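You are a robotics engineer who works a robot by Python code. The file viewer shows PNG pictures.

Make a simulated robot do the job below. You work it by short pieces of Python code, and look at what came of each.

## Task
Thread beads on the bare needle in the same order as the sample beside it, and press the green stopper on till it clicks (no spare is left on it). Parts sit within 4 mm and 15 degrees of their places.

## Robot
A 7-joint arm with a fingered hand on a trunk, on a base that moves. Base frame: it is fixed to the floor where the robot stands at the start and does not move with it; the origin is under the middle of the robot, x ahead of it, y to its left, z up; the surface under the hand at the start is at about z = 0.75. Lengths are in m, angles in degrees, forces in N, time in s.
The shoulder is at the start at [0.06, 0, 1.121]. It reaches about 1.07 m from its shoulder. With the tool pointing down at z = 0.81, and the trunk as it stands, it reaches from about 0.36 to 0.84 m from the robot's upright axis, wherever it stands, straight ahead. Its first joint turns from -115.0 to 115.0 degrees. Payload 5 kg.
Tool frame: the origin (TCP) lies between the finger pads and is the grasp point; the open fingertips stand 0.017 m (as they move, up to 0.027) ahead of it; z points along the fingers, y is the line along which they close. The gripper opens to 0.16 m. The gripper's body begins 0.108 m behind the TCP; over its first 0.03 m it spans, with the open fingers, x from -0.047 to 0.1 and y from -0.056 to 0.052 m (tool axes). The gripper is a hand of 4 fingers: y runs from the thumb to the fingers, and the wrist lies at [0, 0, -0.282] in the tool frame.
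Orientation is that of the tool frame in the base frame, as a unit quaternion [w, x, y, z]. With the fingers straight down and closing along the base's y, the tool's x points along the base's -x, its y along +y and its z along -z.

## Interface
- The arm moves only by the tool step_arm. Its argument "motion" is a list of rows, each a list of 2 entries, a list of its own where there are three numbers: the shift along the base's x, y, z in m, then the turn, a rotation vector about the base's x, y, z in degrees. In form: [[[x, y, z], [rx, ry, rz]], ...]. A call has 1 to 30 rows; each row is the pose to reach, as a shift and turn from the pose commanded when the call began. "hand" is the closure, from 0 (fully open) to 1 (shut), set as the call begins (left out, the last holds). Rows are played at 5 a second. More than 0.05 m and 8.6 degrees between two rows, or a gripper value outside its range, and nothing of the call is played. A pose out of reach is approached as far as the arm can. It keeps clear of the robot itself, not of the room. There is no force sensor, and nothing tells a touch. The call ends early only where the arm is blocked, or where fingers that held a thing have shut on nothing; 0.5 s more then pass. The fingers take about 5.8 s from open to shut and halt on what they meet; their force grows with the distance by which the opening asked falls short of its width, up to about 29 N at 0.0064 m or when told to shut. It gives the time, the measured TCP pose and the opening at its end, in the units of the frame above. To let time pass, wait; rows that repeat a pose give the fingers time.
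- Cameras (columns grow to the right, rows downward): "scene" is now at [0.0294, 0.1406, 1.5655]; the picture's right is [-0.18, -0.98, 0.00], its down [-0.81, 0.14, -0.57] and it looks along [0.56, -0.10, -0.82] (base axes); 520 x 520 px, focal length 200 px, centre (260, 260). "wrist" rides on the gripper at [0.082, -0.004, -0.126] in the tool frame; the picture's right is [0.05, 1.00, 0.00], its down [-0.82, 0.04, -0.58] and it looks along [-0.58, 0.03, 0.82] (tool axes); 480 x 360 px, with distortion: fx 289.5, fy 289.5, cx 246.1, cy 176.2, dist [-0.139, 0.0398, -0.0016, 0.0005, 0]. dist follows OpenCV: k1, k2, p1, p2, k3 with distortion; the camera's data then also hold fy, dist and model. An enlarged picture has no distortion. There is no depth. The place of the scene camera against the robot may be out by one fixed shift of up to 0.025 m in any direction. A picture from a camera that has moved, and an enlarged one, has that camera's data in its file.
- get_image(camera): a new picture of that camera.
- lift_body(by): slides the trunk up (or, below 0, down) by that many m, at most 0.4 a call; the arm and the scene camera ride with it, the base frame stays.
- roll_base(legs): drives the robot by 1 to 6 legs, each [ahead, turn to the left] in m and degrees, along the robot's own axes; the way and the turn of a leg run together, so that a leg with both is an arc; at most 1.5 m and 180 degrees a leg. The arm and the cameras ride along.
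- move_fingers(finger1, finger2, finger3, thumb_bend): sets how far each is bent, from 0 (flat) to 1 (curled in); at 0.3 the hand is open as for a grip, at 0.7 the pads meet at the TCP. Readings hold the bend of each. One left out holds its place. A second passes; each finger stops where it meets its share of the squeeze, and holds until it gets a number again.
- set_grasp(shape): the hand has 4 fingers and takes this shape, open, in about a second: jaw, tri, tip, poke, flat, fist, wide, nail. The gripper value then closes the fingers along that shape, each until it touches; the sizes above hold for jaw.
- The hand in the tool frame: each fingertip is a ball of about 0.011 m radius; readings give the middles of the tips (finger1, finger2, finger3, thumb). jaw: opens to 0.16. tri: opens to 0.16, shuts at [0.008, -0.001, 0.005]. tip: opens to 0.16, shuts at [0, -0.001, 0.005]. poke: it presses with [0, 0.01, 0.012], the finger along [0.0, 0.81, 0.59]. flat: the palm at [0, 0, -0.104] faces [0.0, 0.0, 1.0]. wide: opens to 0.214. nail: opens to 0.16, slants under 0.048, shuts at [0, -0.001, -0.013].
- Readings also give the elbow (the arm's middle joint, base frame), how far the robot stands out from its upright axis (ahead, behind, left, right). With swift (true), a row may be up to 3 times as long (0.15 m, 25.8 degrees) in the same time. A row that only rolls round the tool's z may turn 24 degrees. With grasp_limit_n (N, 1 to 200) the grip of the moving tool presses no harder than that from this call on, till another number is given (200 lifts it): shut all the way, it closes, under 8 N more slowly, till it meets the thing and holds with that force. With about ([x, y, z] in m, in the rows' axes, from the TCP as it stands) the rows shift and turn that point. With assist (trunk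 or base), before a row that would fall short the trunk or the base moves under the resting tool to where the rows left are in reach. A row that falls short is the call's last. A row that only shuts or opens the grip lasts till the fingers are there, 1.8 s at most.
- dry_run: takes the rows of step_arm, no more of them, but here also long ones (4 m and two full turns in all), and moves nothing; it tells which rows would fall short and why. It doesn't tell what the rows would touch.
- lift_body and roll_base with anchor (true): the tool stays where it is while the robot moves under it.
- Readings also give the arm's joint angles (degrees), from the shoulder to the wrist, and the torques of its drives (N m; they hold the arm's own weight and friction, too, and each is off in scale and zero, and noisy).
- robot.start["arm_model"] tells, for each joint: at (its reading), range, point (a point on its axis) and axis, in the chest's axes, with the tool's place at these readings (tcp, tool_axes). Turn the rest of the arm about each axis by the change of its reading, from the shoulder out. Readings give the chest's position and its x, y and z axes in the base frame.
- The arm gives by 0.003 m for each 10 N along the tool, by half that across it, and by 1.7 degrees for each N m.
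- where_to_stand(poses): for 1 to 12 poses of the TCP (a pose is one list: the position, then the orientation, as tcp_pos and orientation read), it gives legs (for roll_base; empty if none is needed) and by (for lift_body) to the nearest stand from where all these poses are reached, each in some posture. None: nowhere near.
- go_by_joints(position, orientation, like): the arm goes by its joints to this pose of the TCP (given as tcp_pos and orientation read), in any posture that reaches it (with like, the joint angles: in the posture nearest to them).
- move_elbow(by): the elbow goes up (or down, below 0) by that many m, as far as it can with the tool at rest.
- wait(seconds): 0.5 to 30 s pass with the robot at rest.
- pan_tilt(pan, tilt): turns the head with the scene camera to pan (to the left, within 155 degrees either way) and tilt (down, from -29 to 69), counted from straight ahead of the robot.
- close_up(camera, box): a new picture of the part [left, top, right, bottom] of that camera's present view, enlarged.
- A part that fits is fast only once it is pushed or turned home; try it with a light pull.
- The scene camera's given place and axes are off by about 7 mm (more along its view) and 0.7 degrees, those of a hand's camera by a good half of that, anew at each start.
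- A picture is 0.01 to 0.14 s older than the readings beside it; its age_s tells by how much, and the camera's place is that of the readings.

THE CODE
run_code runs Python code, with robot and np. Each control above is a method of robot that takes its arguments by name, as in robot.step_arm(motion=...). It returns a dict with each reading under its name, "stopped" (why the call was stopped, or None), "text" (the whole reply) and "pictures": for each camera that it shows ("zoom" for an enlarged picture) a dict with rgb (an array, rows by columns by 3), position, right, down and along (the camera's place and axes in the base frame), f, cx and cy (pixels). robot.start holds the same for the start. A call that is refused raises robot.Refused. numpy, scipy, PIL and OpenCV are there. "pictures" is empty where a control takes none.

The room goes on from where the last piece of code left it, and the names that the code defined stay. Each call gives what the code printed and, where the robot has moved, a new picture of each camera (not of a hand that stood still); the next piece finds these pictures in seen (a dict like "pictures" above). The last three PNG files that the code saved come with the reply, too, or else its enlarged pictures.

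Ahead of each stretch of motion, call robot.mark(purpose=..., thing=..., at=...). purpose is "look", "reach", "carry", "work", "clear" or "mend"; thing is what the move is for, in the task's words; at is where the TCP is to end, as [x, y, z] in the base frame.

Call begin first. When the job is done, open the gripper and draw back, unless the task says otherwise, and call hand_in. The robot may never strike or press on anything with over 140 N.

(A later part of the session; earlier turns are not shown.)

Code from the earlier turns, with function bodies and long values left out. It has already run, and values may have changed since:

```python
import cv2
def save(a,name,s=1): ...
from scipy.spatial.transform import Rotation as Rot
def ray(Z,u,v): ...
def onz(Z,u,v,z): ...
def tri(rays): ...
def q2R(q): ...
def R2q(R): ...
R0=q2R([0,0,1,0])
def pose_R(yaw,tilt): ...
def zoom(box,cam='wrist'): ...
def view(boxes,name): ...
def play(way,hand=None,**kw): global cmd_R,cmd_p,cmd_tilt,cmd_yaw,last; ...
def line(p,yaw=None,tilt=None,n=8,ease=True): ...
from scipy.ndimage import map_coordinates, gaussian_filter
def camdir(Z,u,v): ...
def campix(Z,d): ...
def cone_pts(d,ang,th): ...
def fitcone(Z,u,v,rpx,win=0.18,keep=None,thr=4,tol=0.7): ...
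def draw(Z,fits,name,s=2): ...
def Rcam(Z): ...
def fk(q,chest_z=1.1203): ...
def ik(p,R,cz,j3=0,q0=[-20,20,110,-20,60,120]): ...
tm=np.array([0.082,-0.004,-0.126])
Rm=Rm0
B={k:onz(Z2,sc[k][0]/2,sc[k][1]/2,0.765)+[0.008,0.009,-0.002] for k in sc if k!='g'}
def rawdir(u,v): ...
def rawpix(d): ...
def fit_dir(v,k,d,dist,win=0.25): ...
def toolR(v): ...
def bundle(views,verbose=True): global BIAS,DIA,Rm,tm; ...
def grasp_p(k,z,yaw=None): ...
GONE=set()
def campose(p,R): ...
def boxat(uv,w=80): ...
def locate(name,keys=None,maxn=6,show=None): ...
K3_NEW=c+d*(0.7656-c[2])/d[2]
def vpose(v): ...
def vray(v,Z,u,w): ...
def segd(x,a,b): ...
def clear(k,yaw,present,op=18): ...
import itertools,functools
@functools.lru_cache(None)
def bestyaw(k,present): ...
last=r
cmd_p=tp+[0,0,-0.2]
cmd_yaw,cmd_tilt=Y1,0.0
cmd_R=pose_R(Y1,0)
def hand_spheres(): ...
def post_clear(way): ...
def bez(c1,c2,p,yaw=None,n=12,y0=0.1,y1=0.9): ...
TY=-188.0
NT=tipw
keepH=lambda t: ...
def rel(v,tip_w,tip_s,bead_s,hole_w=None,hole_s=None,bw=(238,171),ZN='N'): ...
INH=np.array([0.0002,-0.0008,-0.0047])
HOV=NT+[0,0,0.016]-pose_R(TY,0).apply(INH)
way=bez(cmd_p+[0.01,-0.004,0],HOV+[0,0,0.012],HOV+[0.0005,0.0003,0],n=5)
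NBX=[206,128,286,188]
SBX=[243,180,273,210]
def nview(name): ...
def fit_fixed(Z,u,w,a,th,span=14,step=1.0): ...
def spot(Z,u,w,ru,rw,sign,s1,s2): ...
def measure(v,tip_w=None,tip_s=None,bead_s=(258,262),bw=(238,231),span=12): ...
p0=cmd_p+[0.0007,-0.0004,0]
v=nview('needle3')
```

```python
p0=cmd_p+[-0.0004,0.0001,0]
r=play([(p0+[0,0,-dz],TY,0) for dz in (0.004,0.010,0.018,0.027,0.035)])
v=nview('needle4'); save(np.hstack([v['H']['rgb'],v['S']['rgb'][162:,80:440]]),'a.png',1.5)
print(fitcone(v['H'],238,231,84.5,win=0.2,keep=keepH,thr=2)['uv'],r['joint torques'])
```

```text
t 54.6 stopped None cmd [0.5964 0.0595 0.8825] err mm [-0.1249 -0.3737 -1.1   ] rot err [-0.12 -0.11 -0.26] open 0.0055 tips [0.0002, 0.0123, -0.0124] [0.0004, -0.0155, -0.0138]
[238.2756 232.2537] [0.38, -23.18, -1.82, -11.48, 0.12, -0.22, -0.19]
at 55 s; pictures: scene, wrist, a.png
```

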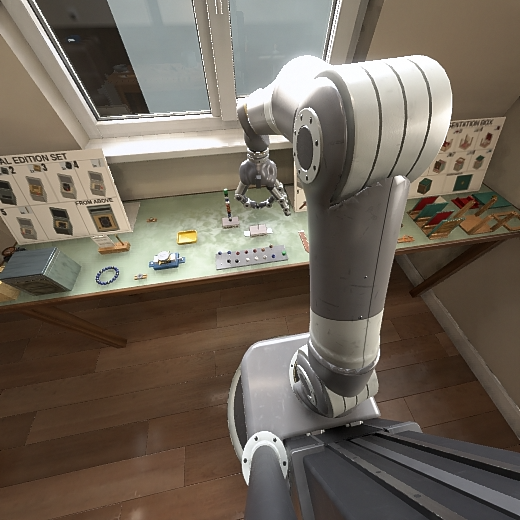

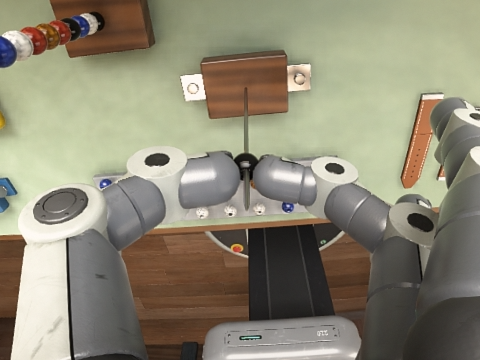

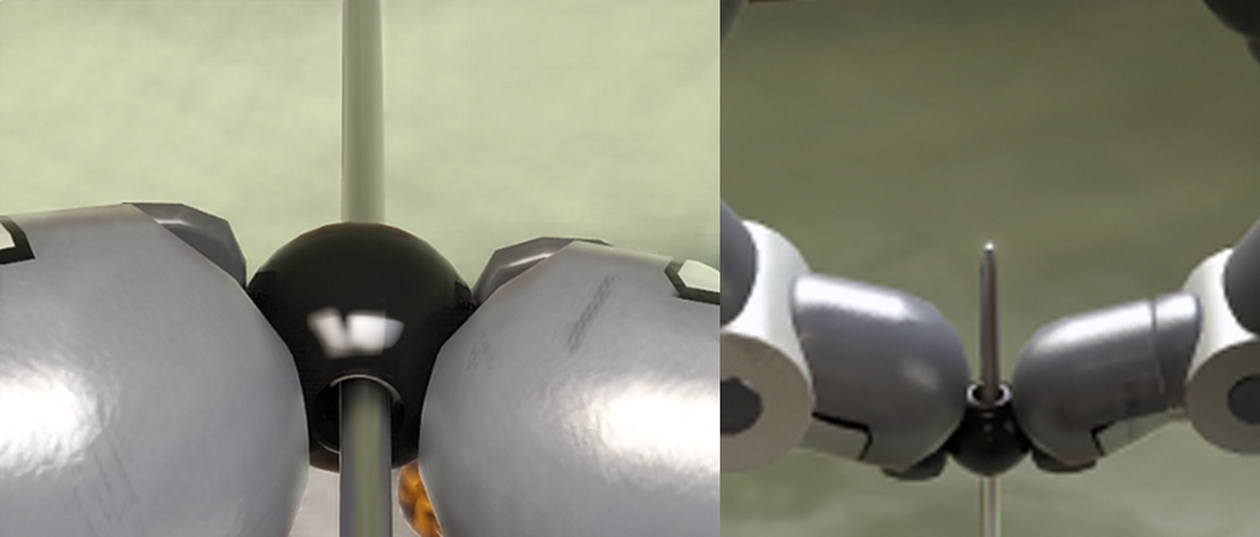

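```python
robot.mark(purpose='clear',thing='black bead',at=cmd_p.tolist())
r=play(line(cmd_p,n=1),hand=0.88)
print(r['fingertips'])
P={k:B[k][:2]*1000 for k in B}; P['k3']=K3_NEW[:2]*1000; P['g']=np.array([464.6,-15.7])
PINS=[np.array([458.1+36*i,153.7+32*j]) for i in (0,1) for j in range(-4,3)]+[np.array([476.4,-8])]
@functools.lru_cache(None)
def fixed_clear(k,yaw):
    ph=np.radians(yaw+270); u=np.array([np.cos(ph),np.sin(ph)]); w=np.array([-u[1],u[0]]); m=99
    for q in PINS:
        d=q-P[k]
        if np.linalg.norm(d)<2: continue
        x=np.array([d@u,d@w,3.0])
        m=min(m,1.5+segd(x,np.array([15,0,13]),np.array([22,0,13]))-13-1.25,1.5+segd(x,np.array([-13,0,11]),np.array([-20,0,11]))-11-1.25)
        m=min(m,1.5+segd(np.abs(x[:2]),np.array([14,0]),np.array([22,0]))-8.5-1.25)
    for s in (30,-30):
        q=P[k]-124*u+s*w
        m=min(m,np.linalg.norm(np.maximum(np.abs(q-[596,60])-[25,35],0))-11, np.linalg.norm(np.maximum(np.abs(q-[596,60])-[12,55],0))-5)
    m=min(m,min(post_clear([(np.r_[P[k]/1000,z],yaw,0) for z in (0.758,0.78,0.80)]))-8)
    return m
@functools.lru_cache(None)
def pair_clear(k,j,yaw,op=18):
    ph=np.radians(yaw+270); u=np.array([np.cos(ph),np.sin(ph)]); w=np.array([-u[1],u[0]])
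    d=P[j]-P[k]; x=np.array([d@u,d@w,6.5]); rr=6.9 if j!='g' else 9; t=op/2+13; f=op/2+11
    m=min(segd(x,np.array([t,0,12.5]),np.array([t+22.3,0,22.3]))-13-rr, segd(x,np.array([-f,0,10.8]),np.array([-f-24.5,0,21.5]))-11-rr)
    for s in (30,-30): m=min(m,segd(x,np.array([-124,s,13.]),np.array([-100,s,6.]))-11-rr,segd(x,np.array([-100,s,6.]),np.array([-85,s,25.]))-12-rr)
    return m
def clear(k,yaw,present): return min([fixed_clear(k,yaw)]+[pair_clear(k,j,yaw) for j in present if j!=k])
yaws=np.arange(-260,-99,2)
@functools.lru_cache(None)
def bestyaw(k,present):
    j1=np.degrees(np.arctan2(P[k][1],P[k][0]-60))
    c=np.array([clear(k,int(y),present) if (-y-104+j1)<166 else -9 for y in yaws]); s=np.minimum(c,4)-0.01*np.abs(yaws+188); i=s.argmax(); return int(yaws[i]),round(float(c[i]),1)
res=[]
for ks in (('k2','k3'),('k3','k2')):
 for ws in itertools.permutations(['w1','w2','w3']):
  for bs in itertools.permutations(['bl1','bl2','bl3'],2):
   for rs in itertools.permutations(['r1','r2','r3'],2):
    for a in ('a1','a2'):
        order=[ws[0],bs[0],ks[0],rs[0],a,rs[1],ws[1],bs[1],ws[2],ks[1],'g']; pres=set(P)-{'k1'}; out=[]
        for k in order:
            out.append((k,)+bestyaw(k,frozenset(pres))); pres.discard(k)
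        res.append((sum(min(o[2],3)-0.01*abs(o[1]+188) for o in out),out))
res.sort(key=lambda a:-a[0])
for a in res[:6]: print(round(a[0],1),a[1])
save(zoom([228,190,288,250],'scene')['rgb'],'a.png',1.5)
```

```text
t 56.1 stopped None cmd [0.5964 0.0595 0.8825] err mm [-0.1249 -0.4737 -1.1   ] rot err [-0.12 -0.11 -0.26] open 0.0191 tips [0.0002, 0.0202, -0.0107] [0.0005, -0.0219, -0.0139]
[[0.0302, 0.1241, -0.0146], [0.0002, 0.0202, -0.0107], [-0.0298, 0.1233, -0.0131], [0.0005, -0.0219, -0.0139]]
26.5 [('w3', -134, 3.6), ('bl1', -148, 4.3), ('k2', -122, 1.3), ('r1', -248, 3.6), ('a2', -202, 4.0), ('r3', -230, 5.4), ('w2', -252, 4.2), ('bl3', -204, 4.4), ('w1', -216, 4.7), ('k3', -100, 3.7), ('g', -182, 4.0)]
26.5 [('w3', -134, 3.6), ('bl1', -148, 4.3), ('k2', -122, 1.3), ('r3', -230, 5.4), ('a2', -202, 4.0), ('r1', -248, 3.6), ('w2', -252, 4.2), ('bl3', -204, 4.4), ('w1', -216, 4.7), ('k3', -100, 3.7), ('g', -182, 4.0)]
26.5 [('w3', -134, 3.6), ('bl3', -204, 4.4), ('k2', -122, 1.3), ('r1', -248, 3.6), ('a2', -202, 4.0), ('r3', -230, 5.4), ('w2', -252, 4.2), ('bl1', -148, 4.3), ('w1', -216, 4.7), ('k3', -100, 3.7), ('g', -182, 4.0)]
26.5 [('w3', -134, 3.6), ('bl3', -204, 4.4), ('k2', -122, 1.3), ('r3', -230, 5.4), ('a2', -202, 4.0), ('r1', -248, 3.6), ('w2', -252, 4.2), ('bl1', -148, 4.3), ('w1', -216, 4.7), ('k3', -100, 3.7), ('g', -182, 4.0)]
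26.5 [('w3', -134, 3.6), ('bl1', -148, 4.3), ('k3', -128, 0.7), ('r1', -250, 4.7), ('a2', -202, 4.0), ('r3', -230, 5.4), ('w2', -252, 4.2), ('bl3', -204, 4.4), ('w1', -200, 4.1), ('k2', -140, 4.3), ('g', -182, 4.0)]
26.5 [('w3', -134, 3.6), ('bl1', -148, 4.3), ('k3', -128, 0.7), ('r3', -230, 5.4), ('a2', -202, 4.0), ('r1', -250, 4.7), ('w2', -252, 4.2), ('bl3', -204, 4.4), ('w1', -200, 4.1), ('k2', -140, 4.3), ('g', -182, 4.0)]
at 56 s; pictures: scene, wrist, a.png
```

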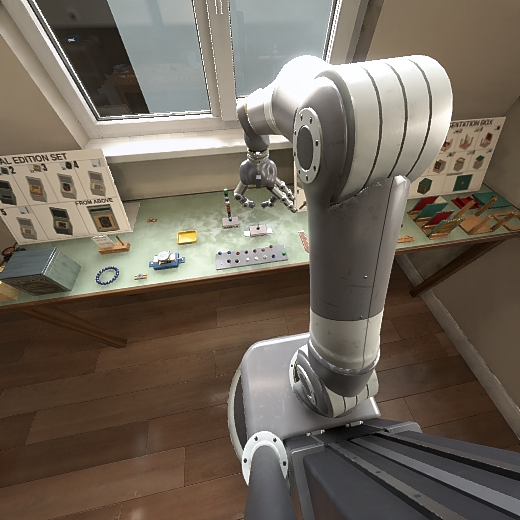

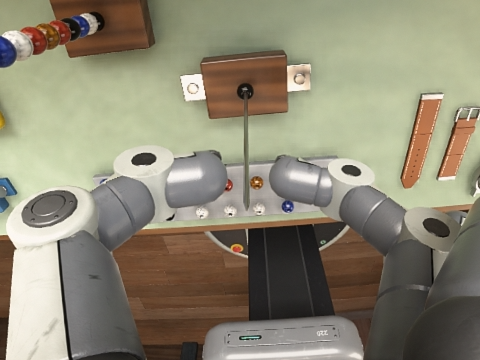

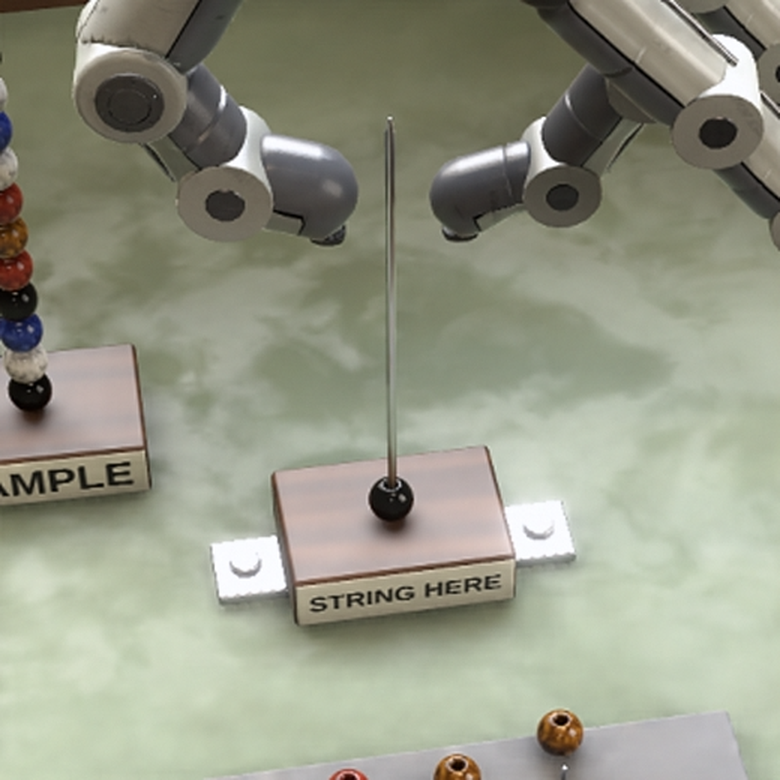

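```python
AIM=np.array([0.0,-0.0005,0])
def pick_p(k,yaw,z):
    p=B[k]-pose_R(yaw,0).apply(AIM); p[2]=z; return p
def go_pick(k,yaw,thing,n=14,y0=0.25,y1=0.85,z=0.766,run=True):
    tp=pick_p(k,yaw,z)
    way=bez(cmd_p+cmd_R.apply([-0.09,0,0]),tp+[0,0,0.10],tp,yaw,n=n,y0=y0,y1=y1)
    cl=[post_clear([w]) for w in way]; print('clear',[c[0] for c in cl],min(c[1] for c in cl))
    assert min(c[0] for c in cl)>=0 and min(c[0] for c in cl[4:])>=8
    if not run: return way
    robot.mark(purpose='reach',thing=thing,at=pick_p(k,yaw,0.7575).tolist())
    return play(way)
def near(k,n=4):
    p=np.array(last['tcp_pos']);R=q2R(last['orientation']); c,Rc=campose(p,R); out=[]
    for j in B:
        if j in GONE or j==k: continue
        X=Rc.inv().apply(B[j]-c); uv=rawpix(X)
        if abs(X[0]/X[2])<1 and abs(X[1]/X[2])<0.8 and 20<uv[0]<460 and 20<uv[1]<340 and (uv[1]<130 or abs(uv[0]-250)<max(0,uv[1]-195)*1.0): out.append((np.linalg.norm(B[j]-B[k]),j))
    return [k]+[j for _,j in sorted(out)[:n]]
def look_pick(k,name):
    v=locate(name,keys=near(k),show='a.png'); q=v['Rv'].inv().apply(B[k]-v['pv']); print('bead in tool mm',q*1000,last['joint torques'],last['joint angles']); return v,q
r=go_pick('w3',-134,'white bead')
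v,q=look_pick('w3','w3 hover')
```

```text
clear [2, 6, 15, 31, 46, 50, 52, 47, 44, 46, 52, 44, 45, 45] 51
t 59.4 stopped None cmd [0.4586 0.0576 0.766 ] err mm [-0.5271  1.1251 -1.    ] rot err [ 0.11  0.04 -0.2 ] open 0.0192 tips [0.0002, 0.0202, -0.0107] [0.0005, -0.0219, -0.0139]
locate {'w3': 117, 'w2': 120, 'a1': 90, 'r3': 89, 'w1': 119} cost 7.1 tcp [0.4584 0.0581 0.766 ] vs read [ 0.2699 -0.5967  0.9983] vs cmd [-0.2572  0.5284 -0.0017]
bead in tool mm [-0.2012  0.056   0.8496] [0.15, -16.59, -1.06, -9.39, 0.17, -0.28, -0.16] [-10.7, 8.7, -2.6, 126.2, -13.1, 52.7, 37.9]
at 59 s; pictures: scene, wrist, a.png
```

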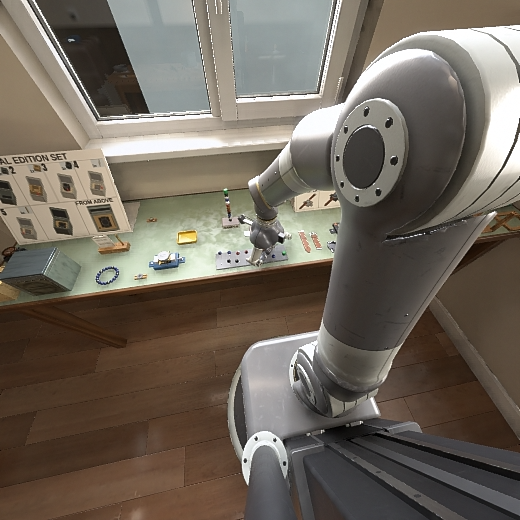

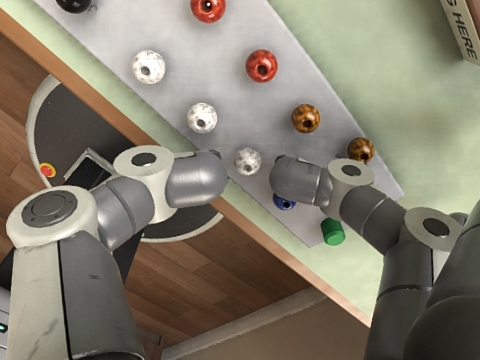

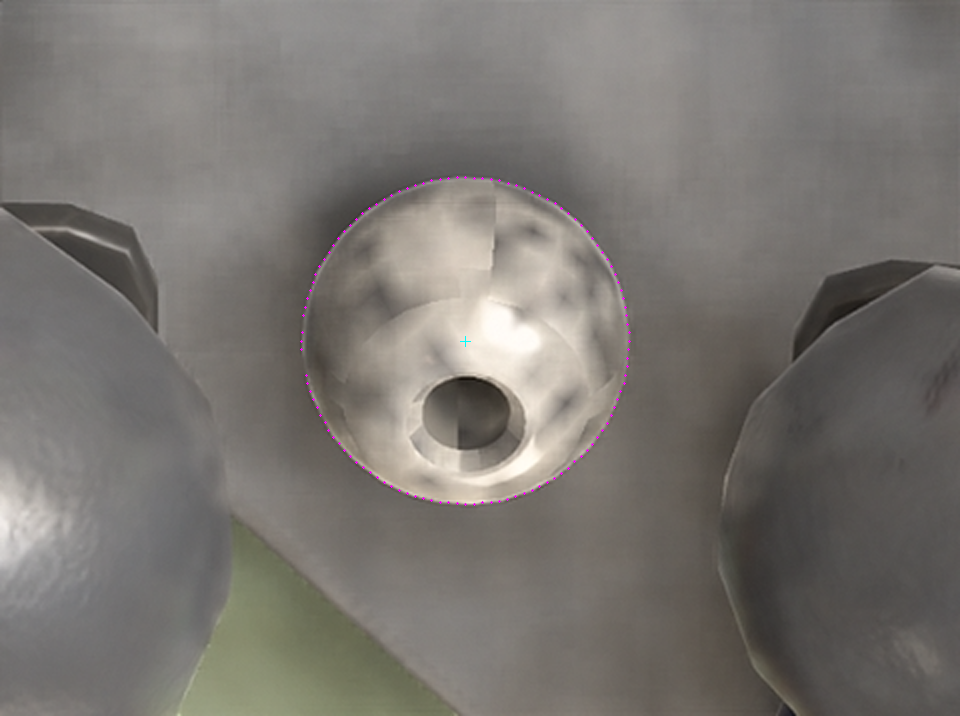

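```python
def go_down(k,v,q,z=0.7572,gain=0.7):
    d=v['Rv'].apply([q[0]-AIM[0],q[1]-AIM[1],0])*gain; p=cmd_p+d; p[2]=z
    z0=cmd_p[2]
    play([(np.r_[p[:2],z0+(z-z0)*s],cmd_yaw,0) for s in (0.6,1.0)])
    return look_pick(k,k+' down')
v,q=go_down('w3',v,q)
```

```text
t 60.0 stopped None cmd [0.4588 0.0572 0.7572] err mm [0.4927 0.8977 0.3   ] rot err [ 0.11  0.04 -0.2 ] open 0.0192 tips [0.0002, 0.0202, -0.0107] [0.0005, -0.0219, -0.0139]
locate {'w3': 113, 'w2': 120, 'a1': 88, 'r3': 86, 'w1': 119} cost 10.6 tcp [0.4586 0.0578 0.7578] vs read [-0.6515 -0.2977  0.3406] vs cmd [-0.1588  0.6     0.6406]
bead in tool mm [-0.177  -0.3739 -7.3072] [0.27, -17.33, -1.21, -9.44, 0.18, -0.27, -0.18] [-10.6, 9.5, -2.6, 126.6, -12.7, 51.2, 38.2]
at 60 s; pictures: scene, wrist, a.png
```

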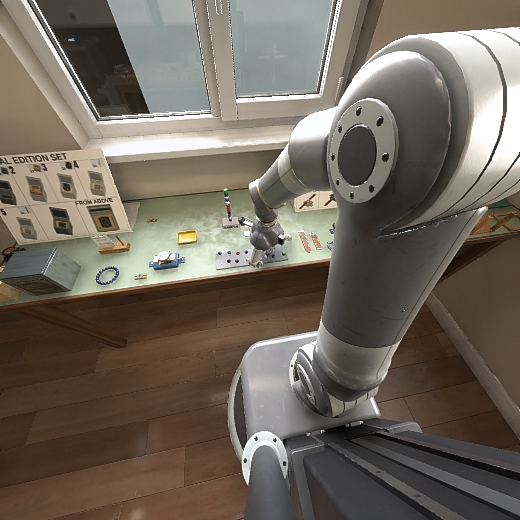

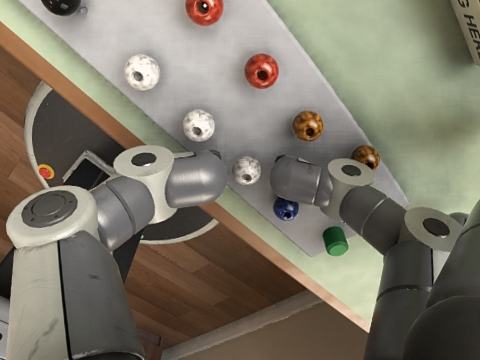

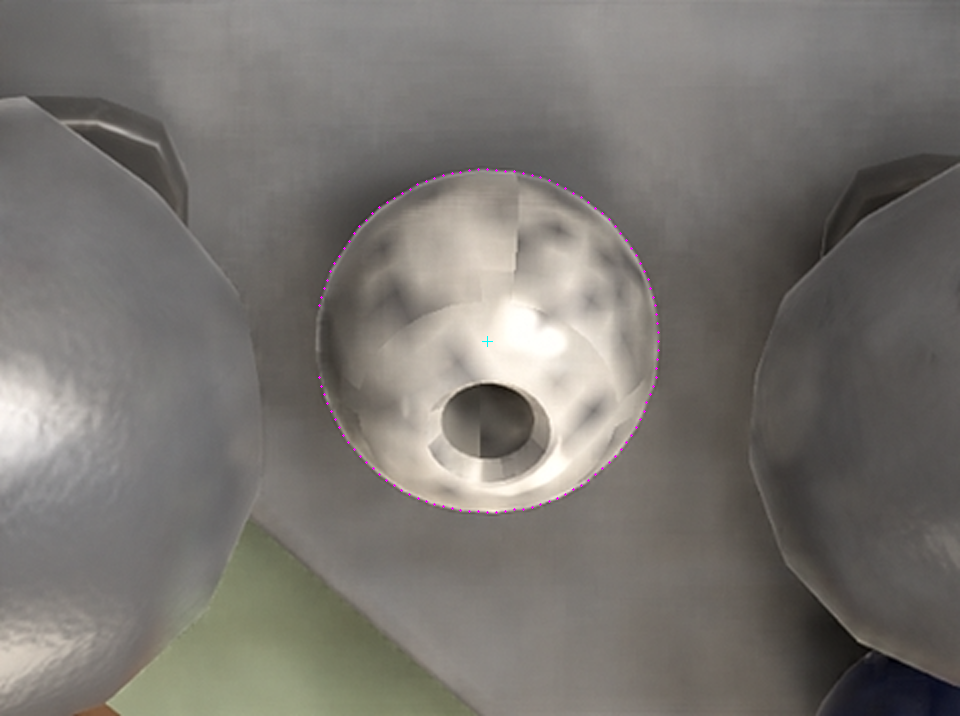

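```python
def shut_lift(k,thing):
    play(line(cmd_p,n=1),hand=1.0,grasp_limit_n=5)
    Za=zoom(NBX)
    robot.mark(purpose='carry',thing=thing,at=[NT[0],NT[1],0.895])
    r=play(line(cmd_p+[0,0,0.010],n=2,ease=False)); GONE.add(k)
    Zb=zoom(NBX); save(np.hstack([Za['rgb'][60:,80:400],Zb['rgb'][60:,80:400]]),'a.png',2)
    for Z in (Za,Zb):
        try: print(fitcone(Z,238,233,84.5,win=0.2,keep=keepH,thr=2)['uv'])
        except Exception as e: print('no fit')
    print(r['fingertips'])
shut_lift('w3','white bead')
```

```text
t 61.3 stopped None cmd [0.4588 0.0572 0.7572] err mm [ 1.0927 -0.5023  1.3   ] rot err [ 0.15 -0.06 -0.2 ] open 0.0068 tips [0.0001, 0.0118, -0.0131] [0.0004, -0.0166, -0.015]
t 62.2 stopped None cmd [0.4588 0.0572 0.7672] err mm [ 0.0927  0.6977 -0.9   ] rot err [ 0.15 -0.06 -0.2 ] open 0.0059 tips [-0.0004, 0.0135, -0.0118] [0.0003, -0.0167, -0.0149]
[234.1898 251.2386]
[238.6161 235.6568]
[[0.0298, 0.0992, 0.0024], [-0.0004, 0.0135, -0.0118], [-0.03, 0.1016, 0.0016], [0.0003, -0.0167, -0.0149]]
at 62 s; pictures: scene, wrist, a.png
```

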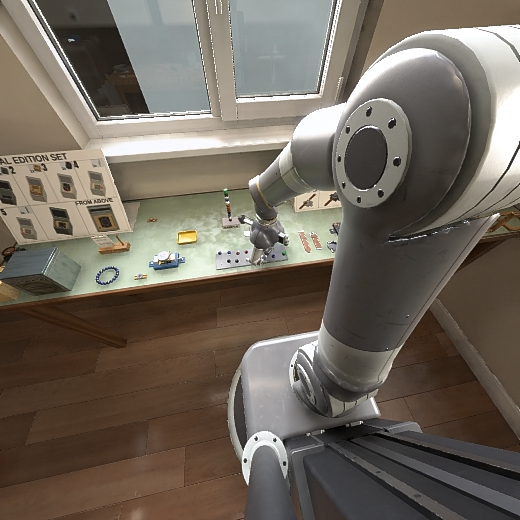

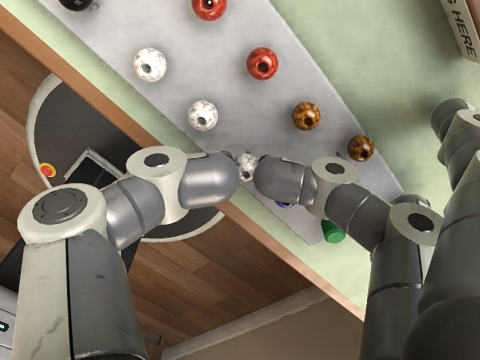

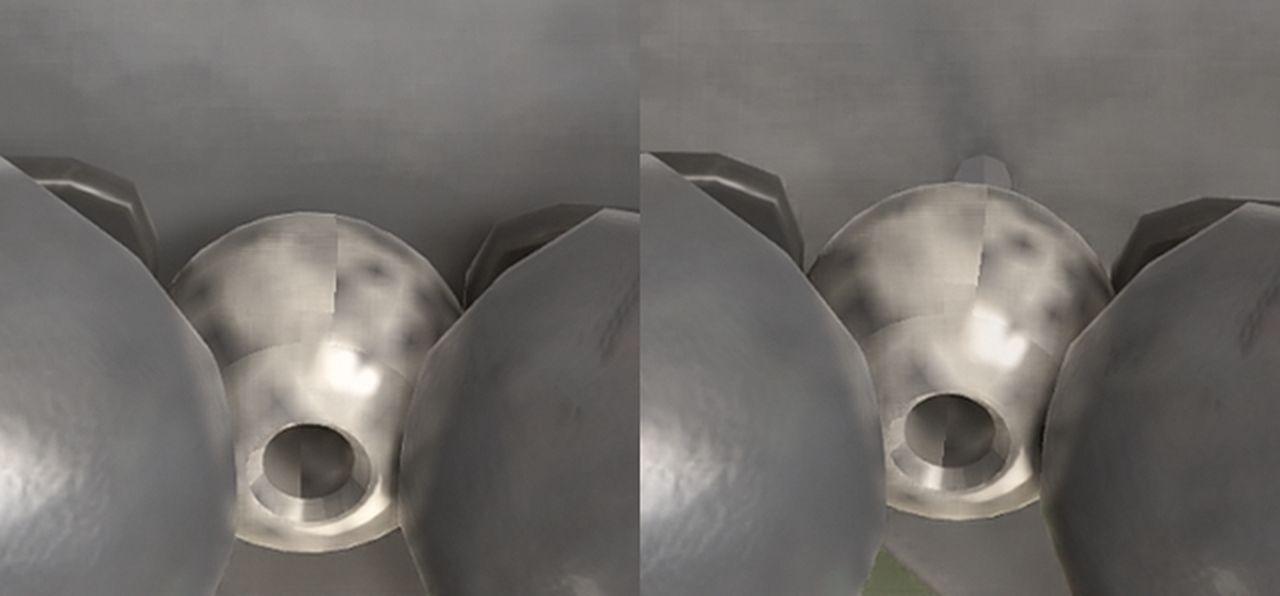

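```python
HOVC=np.array([0.5964,0.0595,0.9315])
def carry(n=14,y0=0.1,y1=0.7,hov=None,run=True):
    hov=HOVC if hov is None else hov
    way=bez(cmd_p+[0,0,0.19],hov+[-0.012,0,0.06],hov,TY,n=n,y0=y0,y1=y1)
    cl=[post_clear([w]) for w in way]; print('clear',[c[0] for c in cl],min(c[1] for c in cl))
    assert min(c[0] for c in cl)>=8
    if not run: return way
    return play(way)
r=carry(); v=nview('w3 over'); off=measure(v)
```

```text
clear [45, 51, 47, 48, 57, 71, 78, 75, 62, 51, 41, 30, 20, 14] 61
t 65.4 stopped None cmd [0.5964 0.0595 0.9315] err mm [ 0.6 -0.3  0.8] rot err [0.24 0.1  0.2 ] open 0.0058 tips [-0.0004, 0.0135, -0.0118] [0.0003, -0.0167, -0.0149]
n 53 22 r px 84.1 bead-tip mm [ 0.4965  0.4779 17.3174] miss 0.15 in hand [-0.088  -0.7248 -4.8343] uv [238.9409 235.7193] [256.2 257. ] tips [244.7083 134.4373] [259.5881 325.7405]
at 65 s; pictures: scene, wrist, m.png
```

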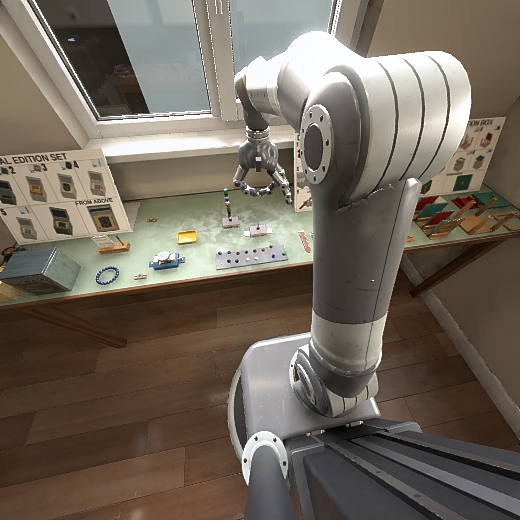

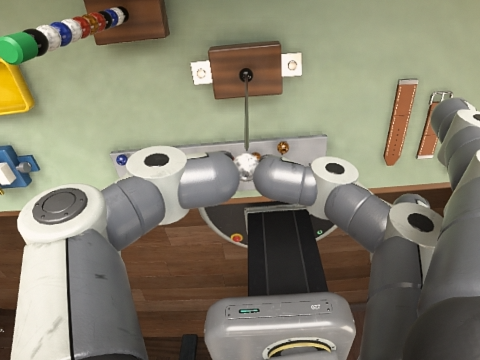

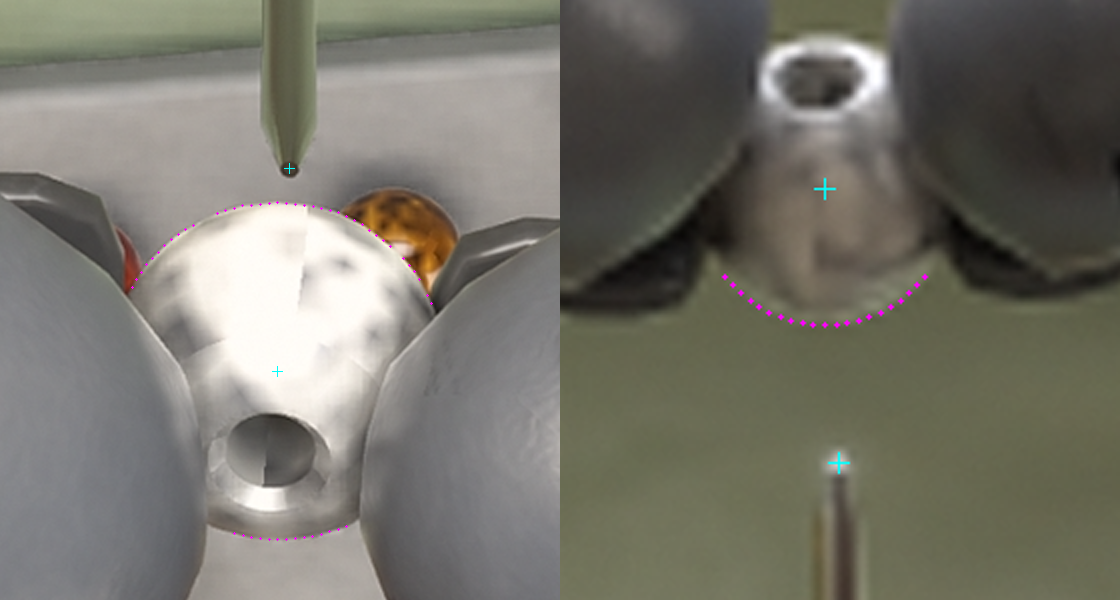

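```python
def thread(v,corr,zend=0.892):
    p0=cmd_p+[corr[0],corr[1],0]; D=v['off'][2]-0.0025
    play([(p0+[0,0,-D*s],cmd_yaw,cmd_tilt) for s in (0.33,0.6,0.8,1.0)])
    w=nview('in'); o=fitcone(w['H'],*v['oH']['uv'],84.5,win=0.2,keep=keepH,thr=2); sh=o['uv']-v['oH']['uv']; print('shift px',sh,o['n'])
    ims=[np.hstack([w['H']['rgb'][:,80:400],w['S']['rgb'][162:,120:400]])]
    if np.abs(sh).max()<6:
        p0=cmd_p+cmd_R.apply([-sh[1]*0.0002,sh[0]*0.0001,0]); D=p0[2]-zend; n=max(2,int(np.ceil(D/0.008)))
        play([(p0+[0,0,-D*s**1.3],cmd_yaw,cmd_tilt) for s in np.arange(1,n+1)/n])
        w=nview('through'); ims.append(np.hstack([w['H']['rgb'][:,80:400],w['S']['rgb'][162:,120:400]]))
    save(np.hstack(ims),'a.png',1.2)
thread(v,(-0.0006,-0.0002))
```

```text
t 66.5 stopped None cmd [0.5958 0.0593 0.9167] err mm [ 1.2     0.2    -0.0826] rot err [ 0.23 -0.02  0.2 ] open 0.0058 tips [-0.0004, 0.0135, -0.0118] [0.0003, -0.0167, -0.0149]
shift px [0.1542 0.0338] 49
t 67.8 stopped None cmd [0.5958 0.0593 0.892 ] err mm [ 1.1088 -1.0857 -0.1   ] rot err [ 0.23 -0.02  0.2 ] open 0.0058 tips [-0.0004, 0.0135, -0.0118] [0.0003, -0.0167, -0.0149]
at 68 s; pictures: scene, wrist, a.png
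```

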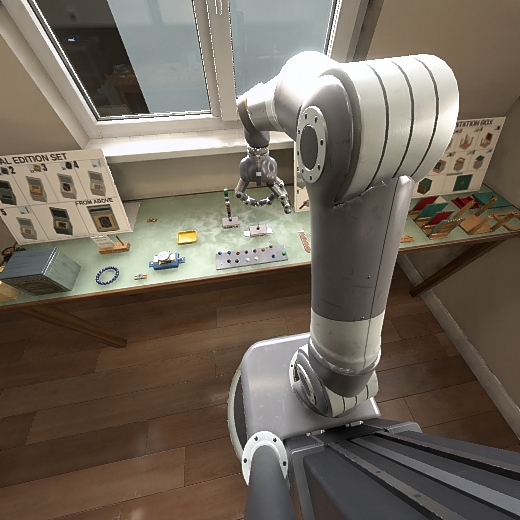

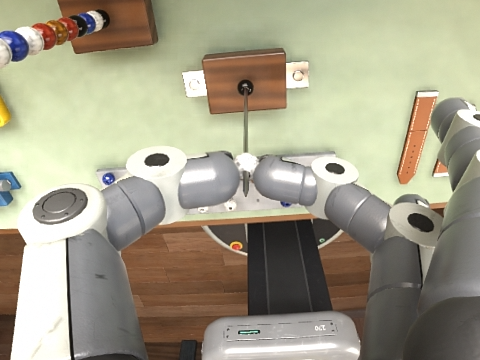

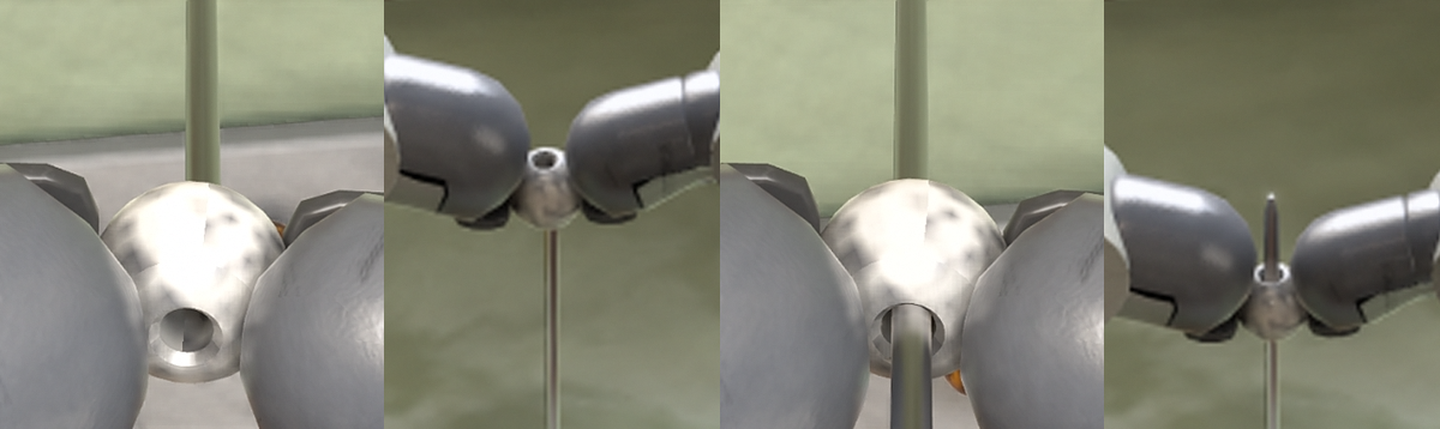

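```python
def release(thing):
    robot.mark(purpose='clear',thing=thing,at=cmd_p.tolist())
    return play(line(cmd_p,n=1),hand=0.88)
release('white bead')
pres=set(P)-{'k1','w3'}
print([(k,bestyaw(k,frozenset(pres))) for k in ('bl1','bl2','bl3')], P['k2']-[458.1,185.7])
for y in range(-252,-100,4):
    print(y,'pin/fixed',round(fixed_clear('k2',y),1),{j:round(float(pair_clear('k2',j,y)),1) for j in sorted(pres) if j!='k2' and pair_clear('k2',j,y)<4})
```

```text
t 69.3 stopped None cmd [0.5958 0.0593 0.892 ] err mm [ 0.8088 -0.7857  0.    ] rot err [ 0.23 -0.02  0.2 ] open 0.0193 tips [0.0, 0.02, -0.0113] [0.0003, -0.0218, -0.0146]
[('bl1', (-148, 4.3)), ('bl2', (-232, -0.5)), ('bl3', (-204, 4.4))] [5.7228 4.1301]
-252 pin/fixed -0.7 {'bl1': 2.6, 'bl2': -0.7}
-248 pin/fixed -0.9 {'bl1': 0.7, 'bl2': 1.1}
-244 pin/fixed -1.1 {'bl1': -0.9, 'bl2': 2.9}
-240 pin/fixed -1.2 {'bl1': -2.0}
-236 pin/fixed -1.3 {'bl1': -2.6, 'k3': 3.5}
-232 pin/fixed -1.3 {'bl1': -2.5, 'k3': 2.1}
-228 pin/fixed -1.2 {'bl1': -1.8, 'k3': 0.7}
-224 pin/fixed -1.1 {'bl1': -0.6, 'k3': -0.7}
-220 pin/fixed -0.9 {'bl1': 1.1, 'k3': -2.2}
-216 pin/fixed -0.6 {'bl1': 3.0, 'k3': -3.7}
-212 pin/fixed -0.3 {'k3': -5.1, 'w2': 1.5}
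-208 pin/fixed 0.0 {'k3': -6.6, 'w2': -5.1}
-204 pin/fixed 0.4 {'k3': -7.9, 'w2': -11.7}
-200 pin/fixed 0.7 {'k3': -9.0, 'w2': -15.8}
-196 pin/fixed 1.0 {'k3': -9.8, 'w2': -10.9}
-192 pin/fixed 1.4 {'k3': -10.2, 'r3': 2.5, 'w2': -4.2}
-188 pin/fixed 1.7 {'a1': 1.8, 'k3': -10.1, 'r3': -4.4, 'w2': 2.8}
-184 pin/fixed 1.0 {'a1': -5.2, 'k3': -9.5, 'r3': -11.5}
-180 pin/fixed -0.1 {'a1': -7.7, 'k3': -8.6, 'r3': -18.5}
-176 pin/fixed -1.0 {'a1': -3.3, 'k3': -7.5, 'r3': -11.9, 'w2': -1.5}
-172 pin/fixed -1.6 {'k3': -6.1, 'r3': -4.7, 'w2': -8.3}
-168 pin/fixed -1.8 {'k3': -4.7, 'r3': 2.6, 'w2': -14.5}
-164 pin/fixed -1.5 {'k3': -3.2, 'w2': -13.9}
-160 pin/fixed -0.8 {'a1': 0.3, 'k3': -1.7, 'r1': 3.1, 'w2': -7.7}
-156 pin/fixed 0.2 {'a1': -6.2, 'k3': -0.3, 'r1': 1.1, 'r3': -1.4, 'w2': -1.0}
-152 pin/fixed 1.1 {'a1': -7.3, 'k3': 1.2, 'r1': -0.6, 'r3': -8.7}
-148 pin/fixed 2.1 {'a1': -1.9, 'k3': 2.6, 'r1': -2.0, 'r3': -16.0}
-144 pin/fixed 3.2 {'k3': 3.9, 'r1': -2.9, 'r3': -14.6}
-140 pin/fixed 4.3 {'r1': -3.2, 'r3': -7.6}
-136 pin/fixed 5.6 {'r1': -2.8, 'r3': -0.6}
-132 pin/fixed 5.4 {'r1': -1.9}
-128 pin/fixed 5.0 {'r1': -0.5}
-124 pin/fixed 4.6 {'bl2': 2.2, 'r1': 1.2}
-120 pin/fixed 4.2 {'bl2': 0.4, 'r1': 3.2}
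-116 pin/fixed 3.6 {'bl2': -1.4}
-112 pin/fixed 2.5 {'bl2': -3.1}
-108 pin/fixed 1.5 {'bl2': -4.5}
-104 pin/fixed 0.8 {'bl2': -5.7}
at 69 s; pictures: scene, wrist
```

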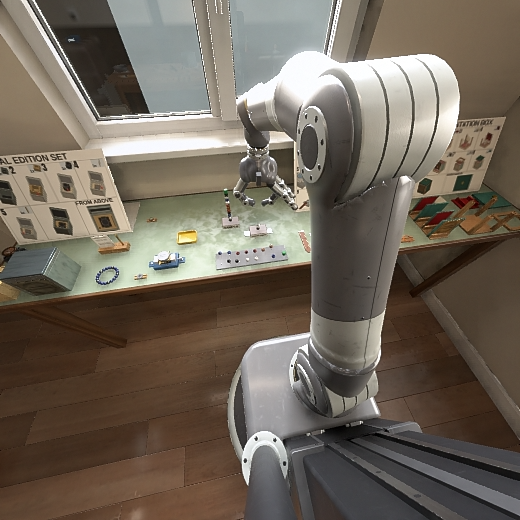

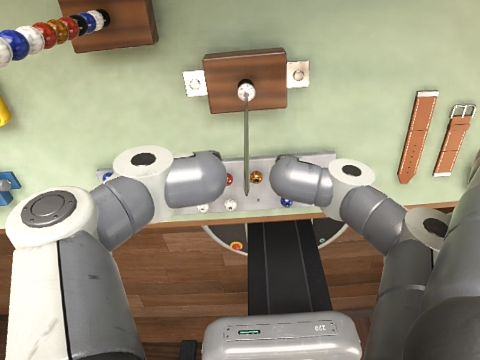

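```python
def pose_R(yaw,tilt):
    t=np.atleast_1d(tilt); ty=float(t[0].real); tx=float(t[0].imag) if np.iscomplexobj(t) else 0.0
    return Rot.from_euler('z',yaw,degrees=True)*R0*Rot.from_euler('y',ty,degrees=True)*Rot.from_euler('x',-tx,degrees=True)
print('finger side rises:',pose_R(-128,5j).apply([0,0.1,0]))
def cyld(x,c,r,h):
    rad=max(0,np.hypot(x[1]-c[0],x[2]-c[1])-r); return np.hypot(rad,max(0,abs(x[0])-h))
A_=np.array
STATES=[((20.2,-11.5),(44.5,-22.6),(-22,-13.8),(-44,-23.5),(124,-14),(102,-28)),((12.8,-12.4),(37.5,-20.7),(-16.5,-14.3),(-39,-23),(100,2),(85,-19))]
def hand_dist(x,nails=False):
    m=99
    for ft,fk_,tt,tk,it,ik_ in STATES:
        m=min(m,segd(x,A_([0,*ft]),A_([0,*fk_]))-10.6,segd(x,A_([0,*tt]),A_([0,*tk]))-12.7,cyld(x,fk_,10.7,13),cyld(x,tk,12.9,15.5))
        for s in (30,-30): m=min(m,segd(x,A_([s,*it]),A_([s,*ik_]))-11.5)
        if nails:
            for a,b,r in ((13.5,21,7.5),(-15.5,-21,8.5)): m=min(m,np.hypot(max(0,segd(x[:2],A_([0,a]),A_([0,b]))-r),max(0,x[2]+1)) if x[2]>-1 else segd(x[:2],A_([0,a]),A_([0,b]))-r)
    return m
def bead_tool_z(roll): return -7.5+ (18 if roll>0 else -16)*np.sin(np.radians(roll))
@functools.lru_cache(None)
def Rinv(yaw,roll): return pose_R(yaw,1j*roll).inv().as_matrix()
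@functools.lru_cache(None)
def pair_clear(k,j,yaw,roll=0):
    x=Rinv(yaw,roll)@np.r_[P[j]-P[k],0]+[0,-0.5,bead_tool_z(roll)]
    return hand_dist(x)-(6.9 if j!='g' else 9)
@functools.lru_cache(None)
def fixed_clear(k,yaw,roll=0):
    ph=np.radians(yaw+270); u=np.array([np.cos(ph),np.sin(ph)]); w=np.array([-u[1],u[0]]); m=99
    for q in PINS:
        d=q-P[k]
        if 2<np.linalg.norm(d)<45: m=min(m,1.5+hand_dist(Rinv(yaw,roll)@np.r_[d,-3.2]+[0,-0.5,bead_tool_z(roll)],True)-1.25)
    for s in (30,-30):
        q=P[k]-124*u+s*w
        m=min(m,np.linalg.norm(np.maximum(np.abs(q-[596,60])-[25,35],0))-11, np.linalg.norm(np.maximum(np.abs(q-[596,60])-[12,55],0))-5)
    return min(m,min(post_clear([(np.r_[P[k]/1000,z],yaw,1j*roll) for z in (0.758,0.78,0.80)]))-8)
def clear(k,yaw,present,roll=0): return min([fixed_clear(k,yaw,roll)]+[pair_clear(k,j,yaw,roll) for j in present if j!=k])
@functools.lru_cache(None)
def bestyaw(k,present):
    j1=np.degrees(np.arctan2(P[k][1],P[k][0]-60)); out=[]
    for roll in (0,5,-5):
        for y in range(-260,-99,3):
            if (-y-104+j1)>=166: continue
            c=clear(k,y,present,roll); out.append((min(c,3.5)-0.01*abs(y+188)-0.3*abs(roll),y,roll,round(float(c),1)))
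    return max(out)
res=[]
for ws in itertools.permutations(['w1','w2']):
  for bs in itertools.permutations(['bl1','bl2','bl3'],2):
   for rs in itertools.permutations(['r1','r2','r3'],2):
    for a in ('a1','a2'):
        order=[bs[0],'k2',rs[0],a,rs[1],ws[0],bs[1],ws[1]]; pres=set(P)-{'k1','w3'}; out=[];s=0
        for k in order:
            b=bestyaw(k,frozenset(pres)); s+=b[0]; out.append((k,)+b[1:]); pres.discard(k)
        res.append((s,out))
res.sort(key=lambda a:-a[0])
for a in res[:10]: print(round(a[0],1),a[1])
```

```text
finger side rises: [ 0.0785 -0.0613  0.0087]
20.5 [('bl3', -134, 0, 4.0), ('k2', -131, 5, 2.9), ('r1', -239, 5, 3.3), ('a1', -236, 0, 6.6), ('r3', -230, 0, 4.9), ('w1', -221, 0, 4.1), ('bl1', -146, 0, 4.5), ('w2', -143, 0, 8.3)]
20.5 [('bl3', -134, 0, 4.0), ('k2', -131, 5, 2.9), ('r3', -230, 0, 4.9), ('a1', -236, 0, 6.6), ('r1', -239, 5, 3.3), ('w1', -221, 0, 4.1), ('bl1', -146, 0, 4.5), ('w2', -143, 0, 8.3)]
20.3 [('bl1', -146, 0, 4.5), ('k2', -131, 5, 2.9), ('r1', -239, 5, 3.3), ('a1', -257, 0, 3.8), ('r3', -233, 0, 3.3), ('w1', -221, 0, 4.1), ('bl2', -209, 0, 3.6), ('w2', -143, 0, 8.3)]
20.3 [('bl1', -146, 0, 4.5), ('k2', -131, 5, 2.9), ('r3', -233, 0, 3.3), ('a1', -257, 0, 3.8), ('r1', -239, 5, 3.3), ('w1', -221, 0, 4.1), ('bl2', -209, 0, 3.6), ('w2', -143, 0, 8.3)]
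20.3 [('bl1', -146, 0, 4.5), ('k2', -131, 5, 2.9), ('r1', -239, 5, 3.3), ('a1', -257, 0, 3.8), ('r3', -233, 0, 3.3), ('w1', -221, 0, 4.1), ('bl3', -209, 0, 4.0), ('w2', -143, 0, 8.3)]
20.3 [('bl1', -146, 0, 4.5), ('k2', -131, 5, 2.9), ('r3', -233, 0, 3.3), ('a1', -257, 0, 3.8), ('r1', -239, 5, 3.3), ('w1', -221, 0, 4.1), ('bl3', -209, 0, 4.0), ('w2', -143, 0, 8.3)]
19.0 [('bl3', -134, 0, 4.0), ('k2', -131, 5, 2.9), ('r1', -239, 5, 3.3), ('a1', -236, 0, 6.6), ('r3', -230, 0, 4.9), ('w2', -140, 0, 2.0), ('bl1', -146, 0, 4.5), ('w1', -221, 0, 4.2)]
19.0 [('bl3', -134, 0, 4.0), ('k2', -131, 5, 2.9), ('r3', -230, 0, 4.9), ('a1', -236, 0, 6.6), ('r1', -239, 5, 3.3), ('w2', -140, 0, 2.0), ('bl1', -146, 0, 4.5), ('w1', -221, 0, 4.2)]
18.8 [('bl1', -146, 0, 4.5), ('k2', -131, 5, 2.9), ('r1', -239, 5, 3.3), ('a1', -257, 0, 3.8), ('r3', -233, 0, 3.3), ('w2', -140, 0, 2.0), ('bl2', -209, 0, 3.6), ('w1', -221, 0, 4.2)]
18.8 [('bl1', -146, 0, 4.5), ('k2', -131, 5, 2.9), ('r3', -233, 0, 3.3), ('a1', -257, 0, 3.8), ('r1', -239, 5, 3.3), ('w2', -140, 0, 2.0), ('bl2', -209, 0, 3.6), ('w1', -221, 0, 4.2)]
at 69 s; pictures: none, as the robot has not moved
```

```python
r=go_pick('bl3',-134,'blue bead')
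v,q=look_pick('bl3','bl3 hover')
if np.abs(q[:2]-AIM[:2]).max()<0.002: v,q=go_down('bl3',v,q)
```

```text
clear [2, 6, 16, 31, 51, 62, 55, 46, 39, 36, 39, 45, 46, 46] 54
t 72.4 stopped None cmd [0.4588 0.0255 0.766 ] err mm [0.0477 1.3549 0.5   ] rot err [ 0.08  0.41 -0.2 ] open 0.0194 tips [0.0, 0.02, -0.0113] [0.0003, -0.0218, -0.0146]
locate {'bl3': 90, 'a1': 86, 'a2': 86, 'w2': 119} cost 6.3 tcp [0.4585 0.0269 0.7661] vs read [-0.3193  0.0465 -0.3746] vs cmd [-0.2716  1.4014  0.1254]
bead in tool mm [-0.8162  0.6762  0.9745] [0.21, -17.2, -1.3, -9.39, 0.26, -0.27, -0.18] [-6.9, 8.4, -3.3, 126.6, -13.1, 52.9, 33.1]
t 73.3 stopped None cmd [0.4589 0.0246 0.7572] err mm [-0.9457 -0.2618 -0.9   ] rot err [ 0.02  0.26 -0.2 ] open 0.0194 tips [0.0002, 0.0199, -0.0122] [0.0003, -0.0218, -0.0146]
locate {'bl3': 85, 'a1': 81, 'a2': 87, 'w2': 119} cost 5.6 tcp [0.4571 0.0253 0.7572] vs read [-0.8777  0.9747  0.9052] vs cmd [-1.8234  0.7129  0.0052]
bead in tool mm [ 1.3233  0.454  -7.9457] [0.98, -16.25, -1.54, -9.21, 0.19, -0.29, -0.26] [-6.7, 9.1, -3.4, 127.4, -12.5, 51.0, 33.4]
at 73 s; pictures: scene, wrist, a.png
```

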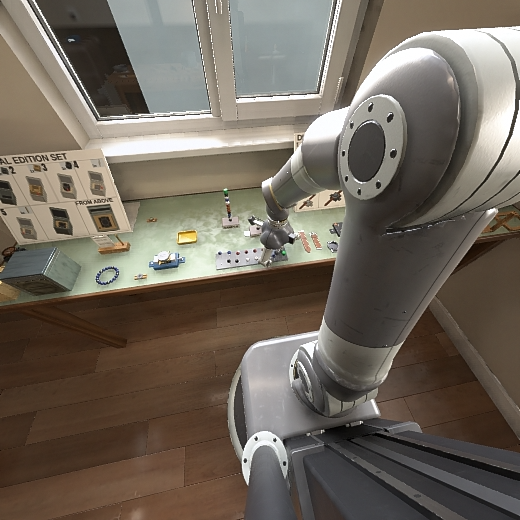

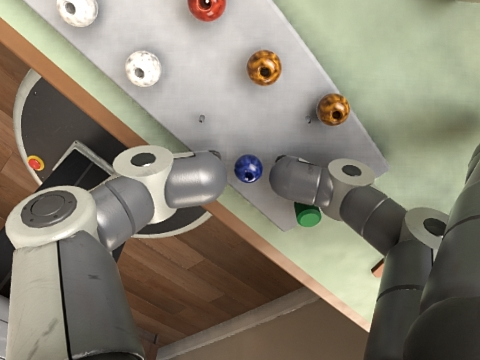

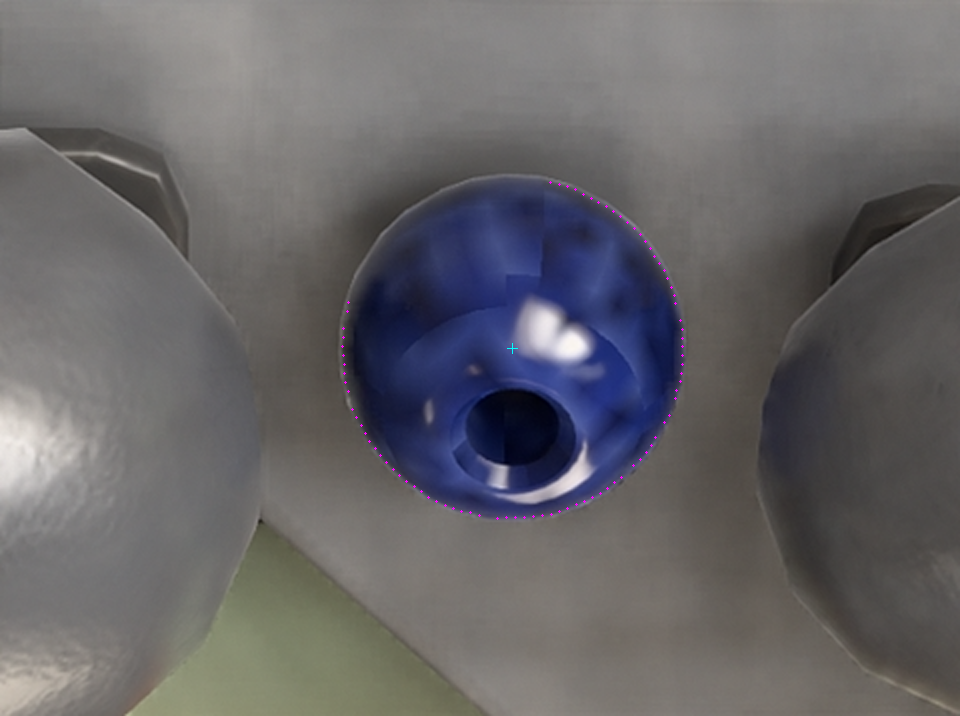

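```python
def nudge(k,v,q,gain=0.7):
    d=v['Rv'].apply([q[0]-AIM[0],q[1]-AIM[1],0])*gain; d[2]=0
    play(line(cmd_p+d,n=1)); return look_pick(k,k+' nudged')
v,q=nudge('bl3',v,q)
def good(q): return abs(q[0])<0.8 and -1.3<q[1]<0.5
if good(q): shut_lift('bl3','blue bead')
```

```text
t 73.7 stopped None cmd [0.4601 0.0248 0.7572] err mm [-1.2698 -0.8622 -0.7   ] rot err [ 0.02  0.26 -0.2 ] open 0.0194 tips [0.0002, 0.0199, -0.0122] [0.0003, -0.0218, -0.0146]
locate {'bl3': 83, 'a1': 84, 'a2': 92, 'w2': 120} cost 8.0 tcp [0.4583 0.0249 0.7571] vs read [-0.51    0.9983  0.5728] vs cmd [-1.7799  0.1361 -0.1272]
bead in tool mm [ 0.7768 -0.6556 -8.0736] [0.54, -16.2, -1.5, -9.69, 0.11, -0.16, -0.23] [-6.7, 9.2, -3.4, 127.2, -12.5, 51.1, 33.3]
t 75.0 stopped None cmd [0.4601 0.0248 0.7572] err mm [-1.2698 -0.9622 -0.2   ] rot err [ 0.02  0.26 -0.2 ] open 0.0082 tips [-0.0003, 0.0116, -0.014] [-0.0001, -0.0166, -0.0154]
t 75.8 stopped None cmd [0.4601 0.0248 0.7672] err mm [-0.0698  1.0378  0.5   ] rot err [ 0.11  0.04 -0.1 ] open 0.0074 tips [0.0001, 0.0124, -0.0116] [-0.0001, -0.0166, -0.0154]
[228.6706 237.3904]
[233.2208 230.5694]
[[0.0315, 0.1098, -0.0023], [0.0001, 0.0124, -0.0116], [-0.0297, 0.1, 0.0017], [-0.0001, -0.0166, -0.0154]]
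at 76 s; pictures: scene, wrist, a.png
```

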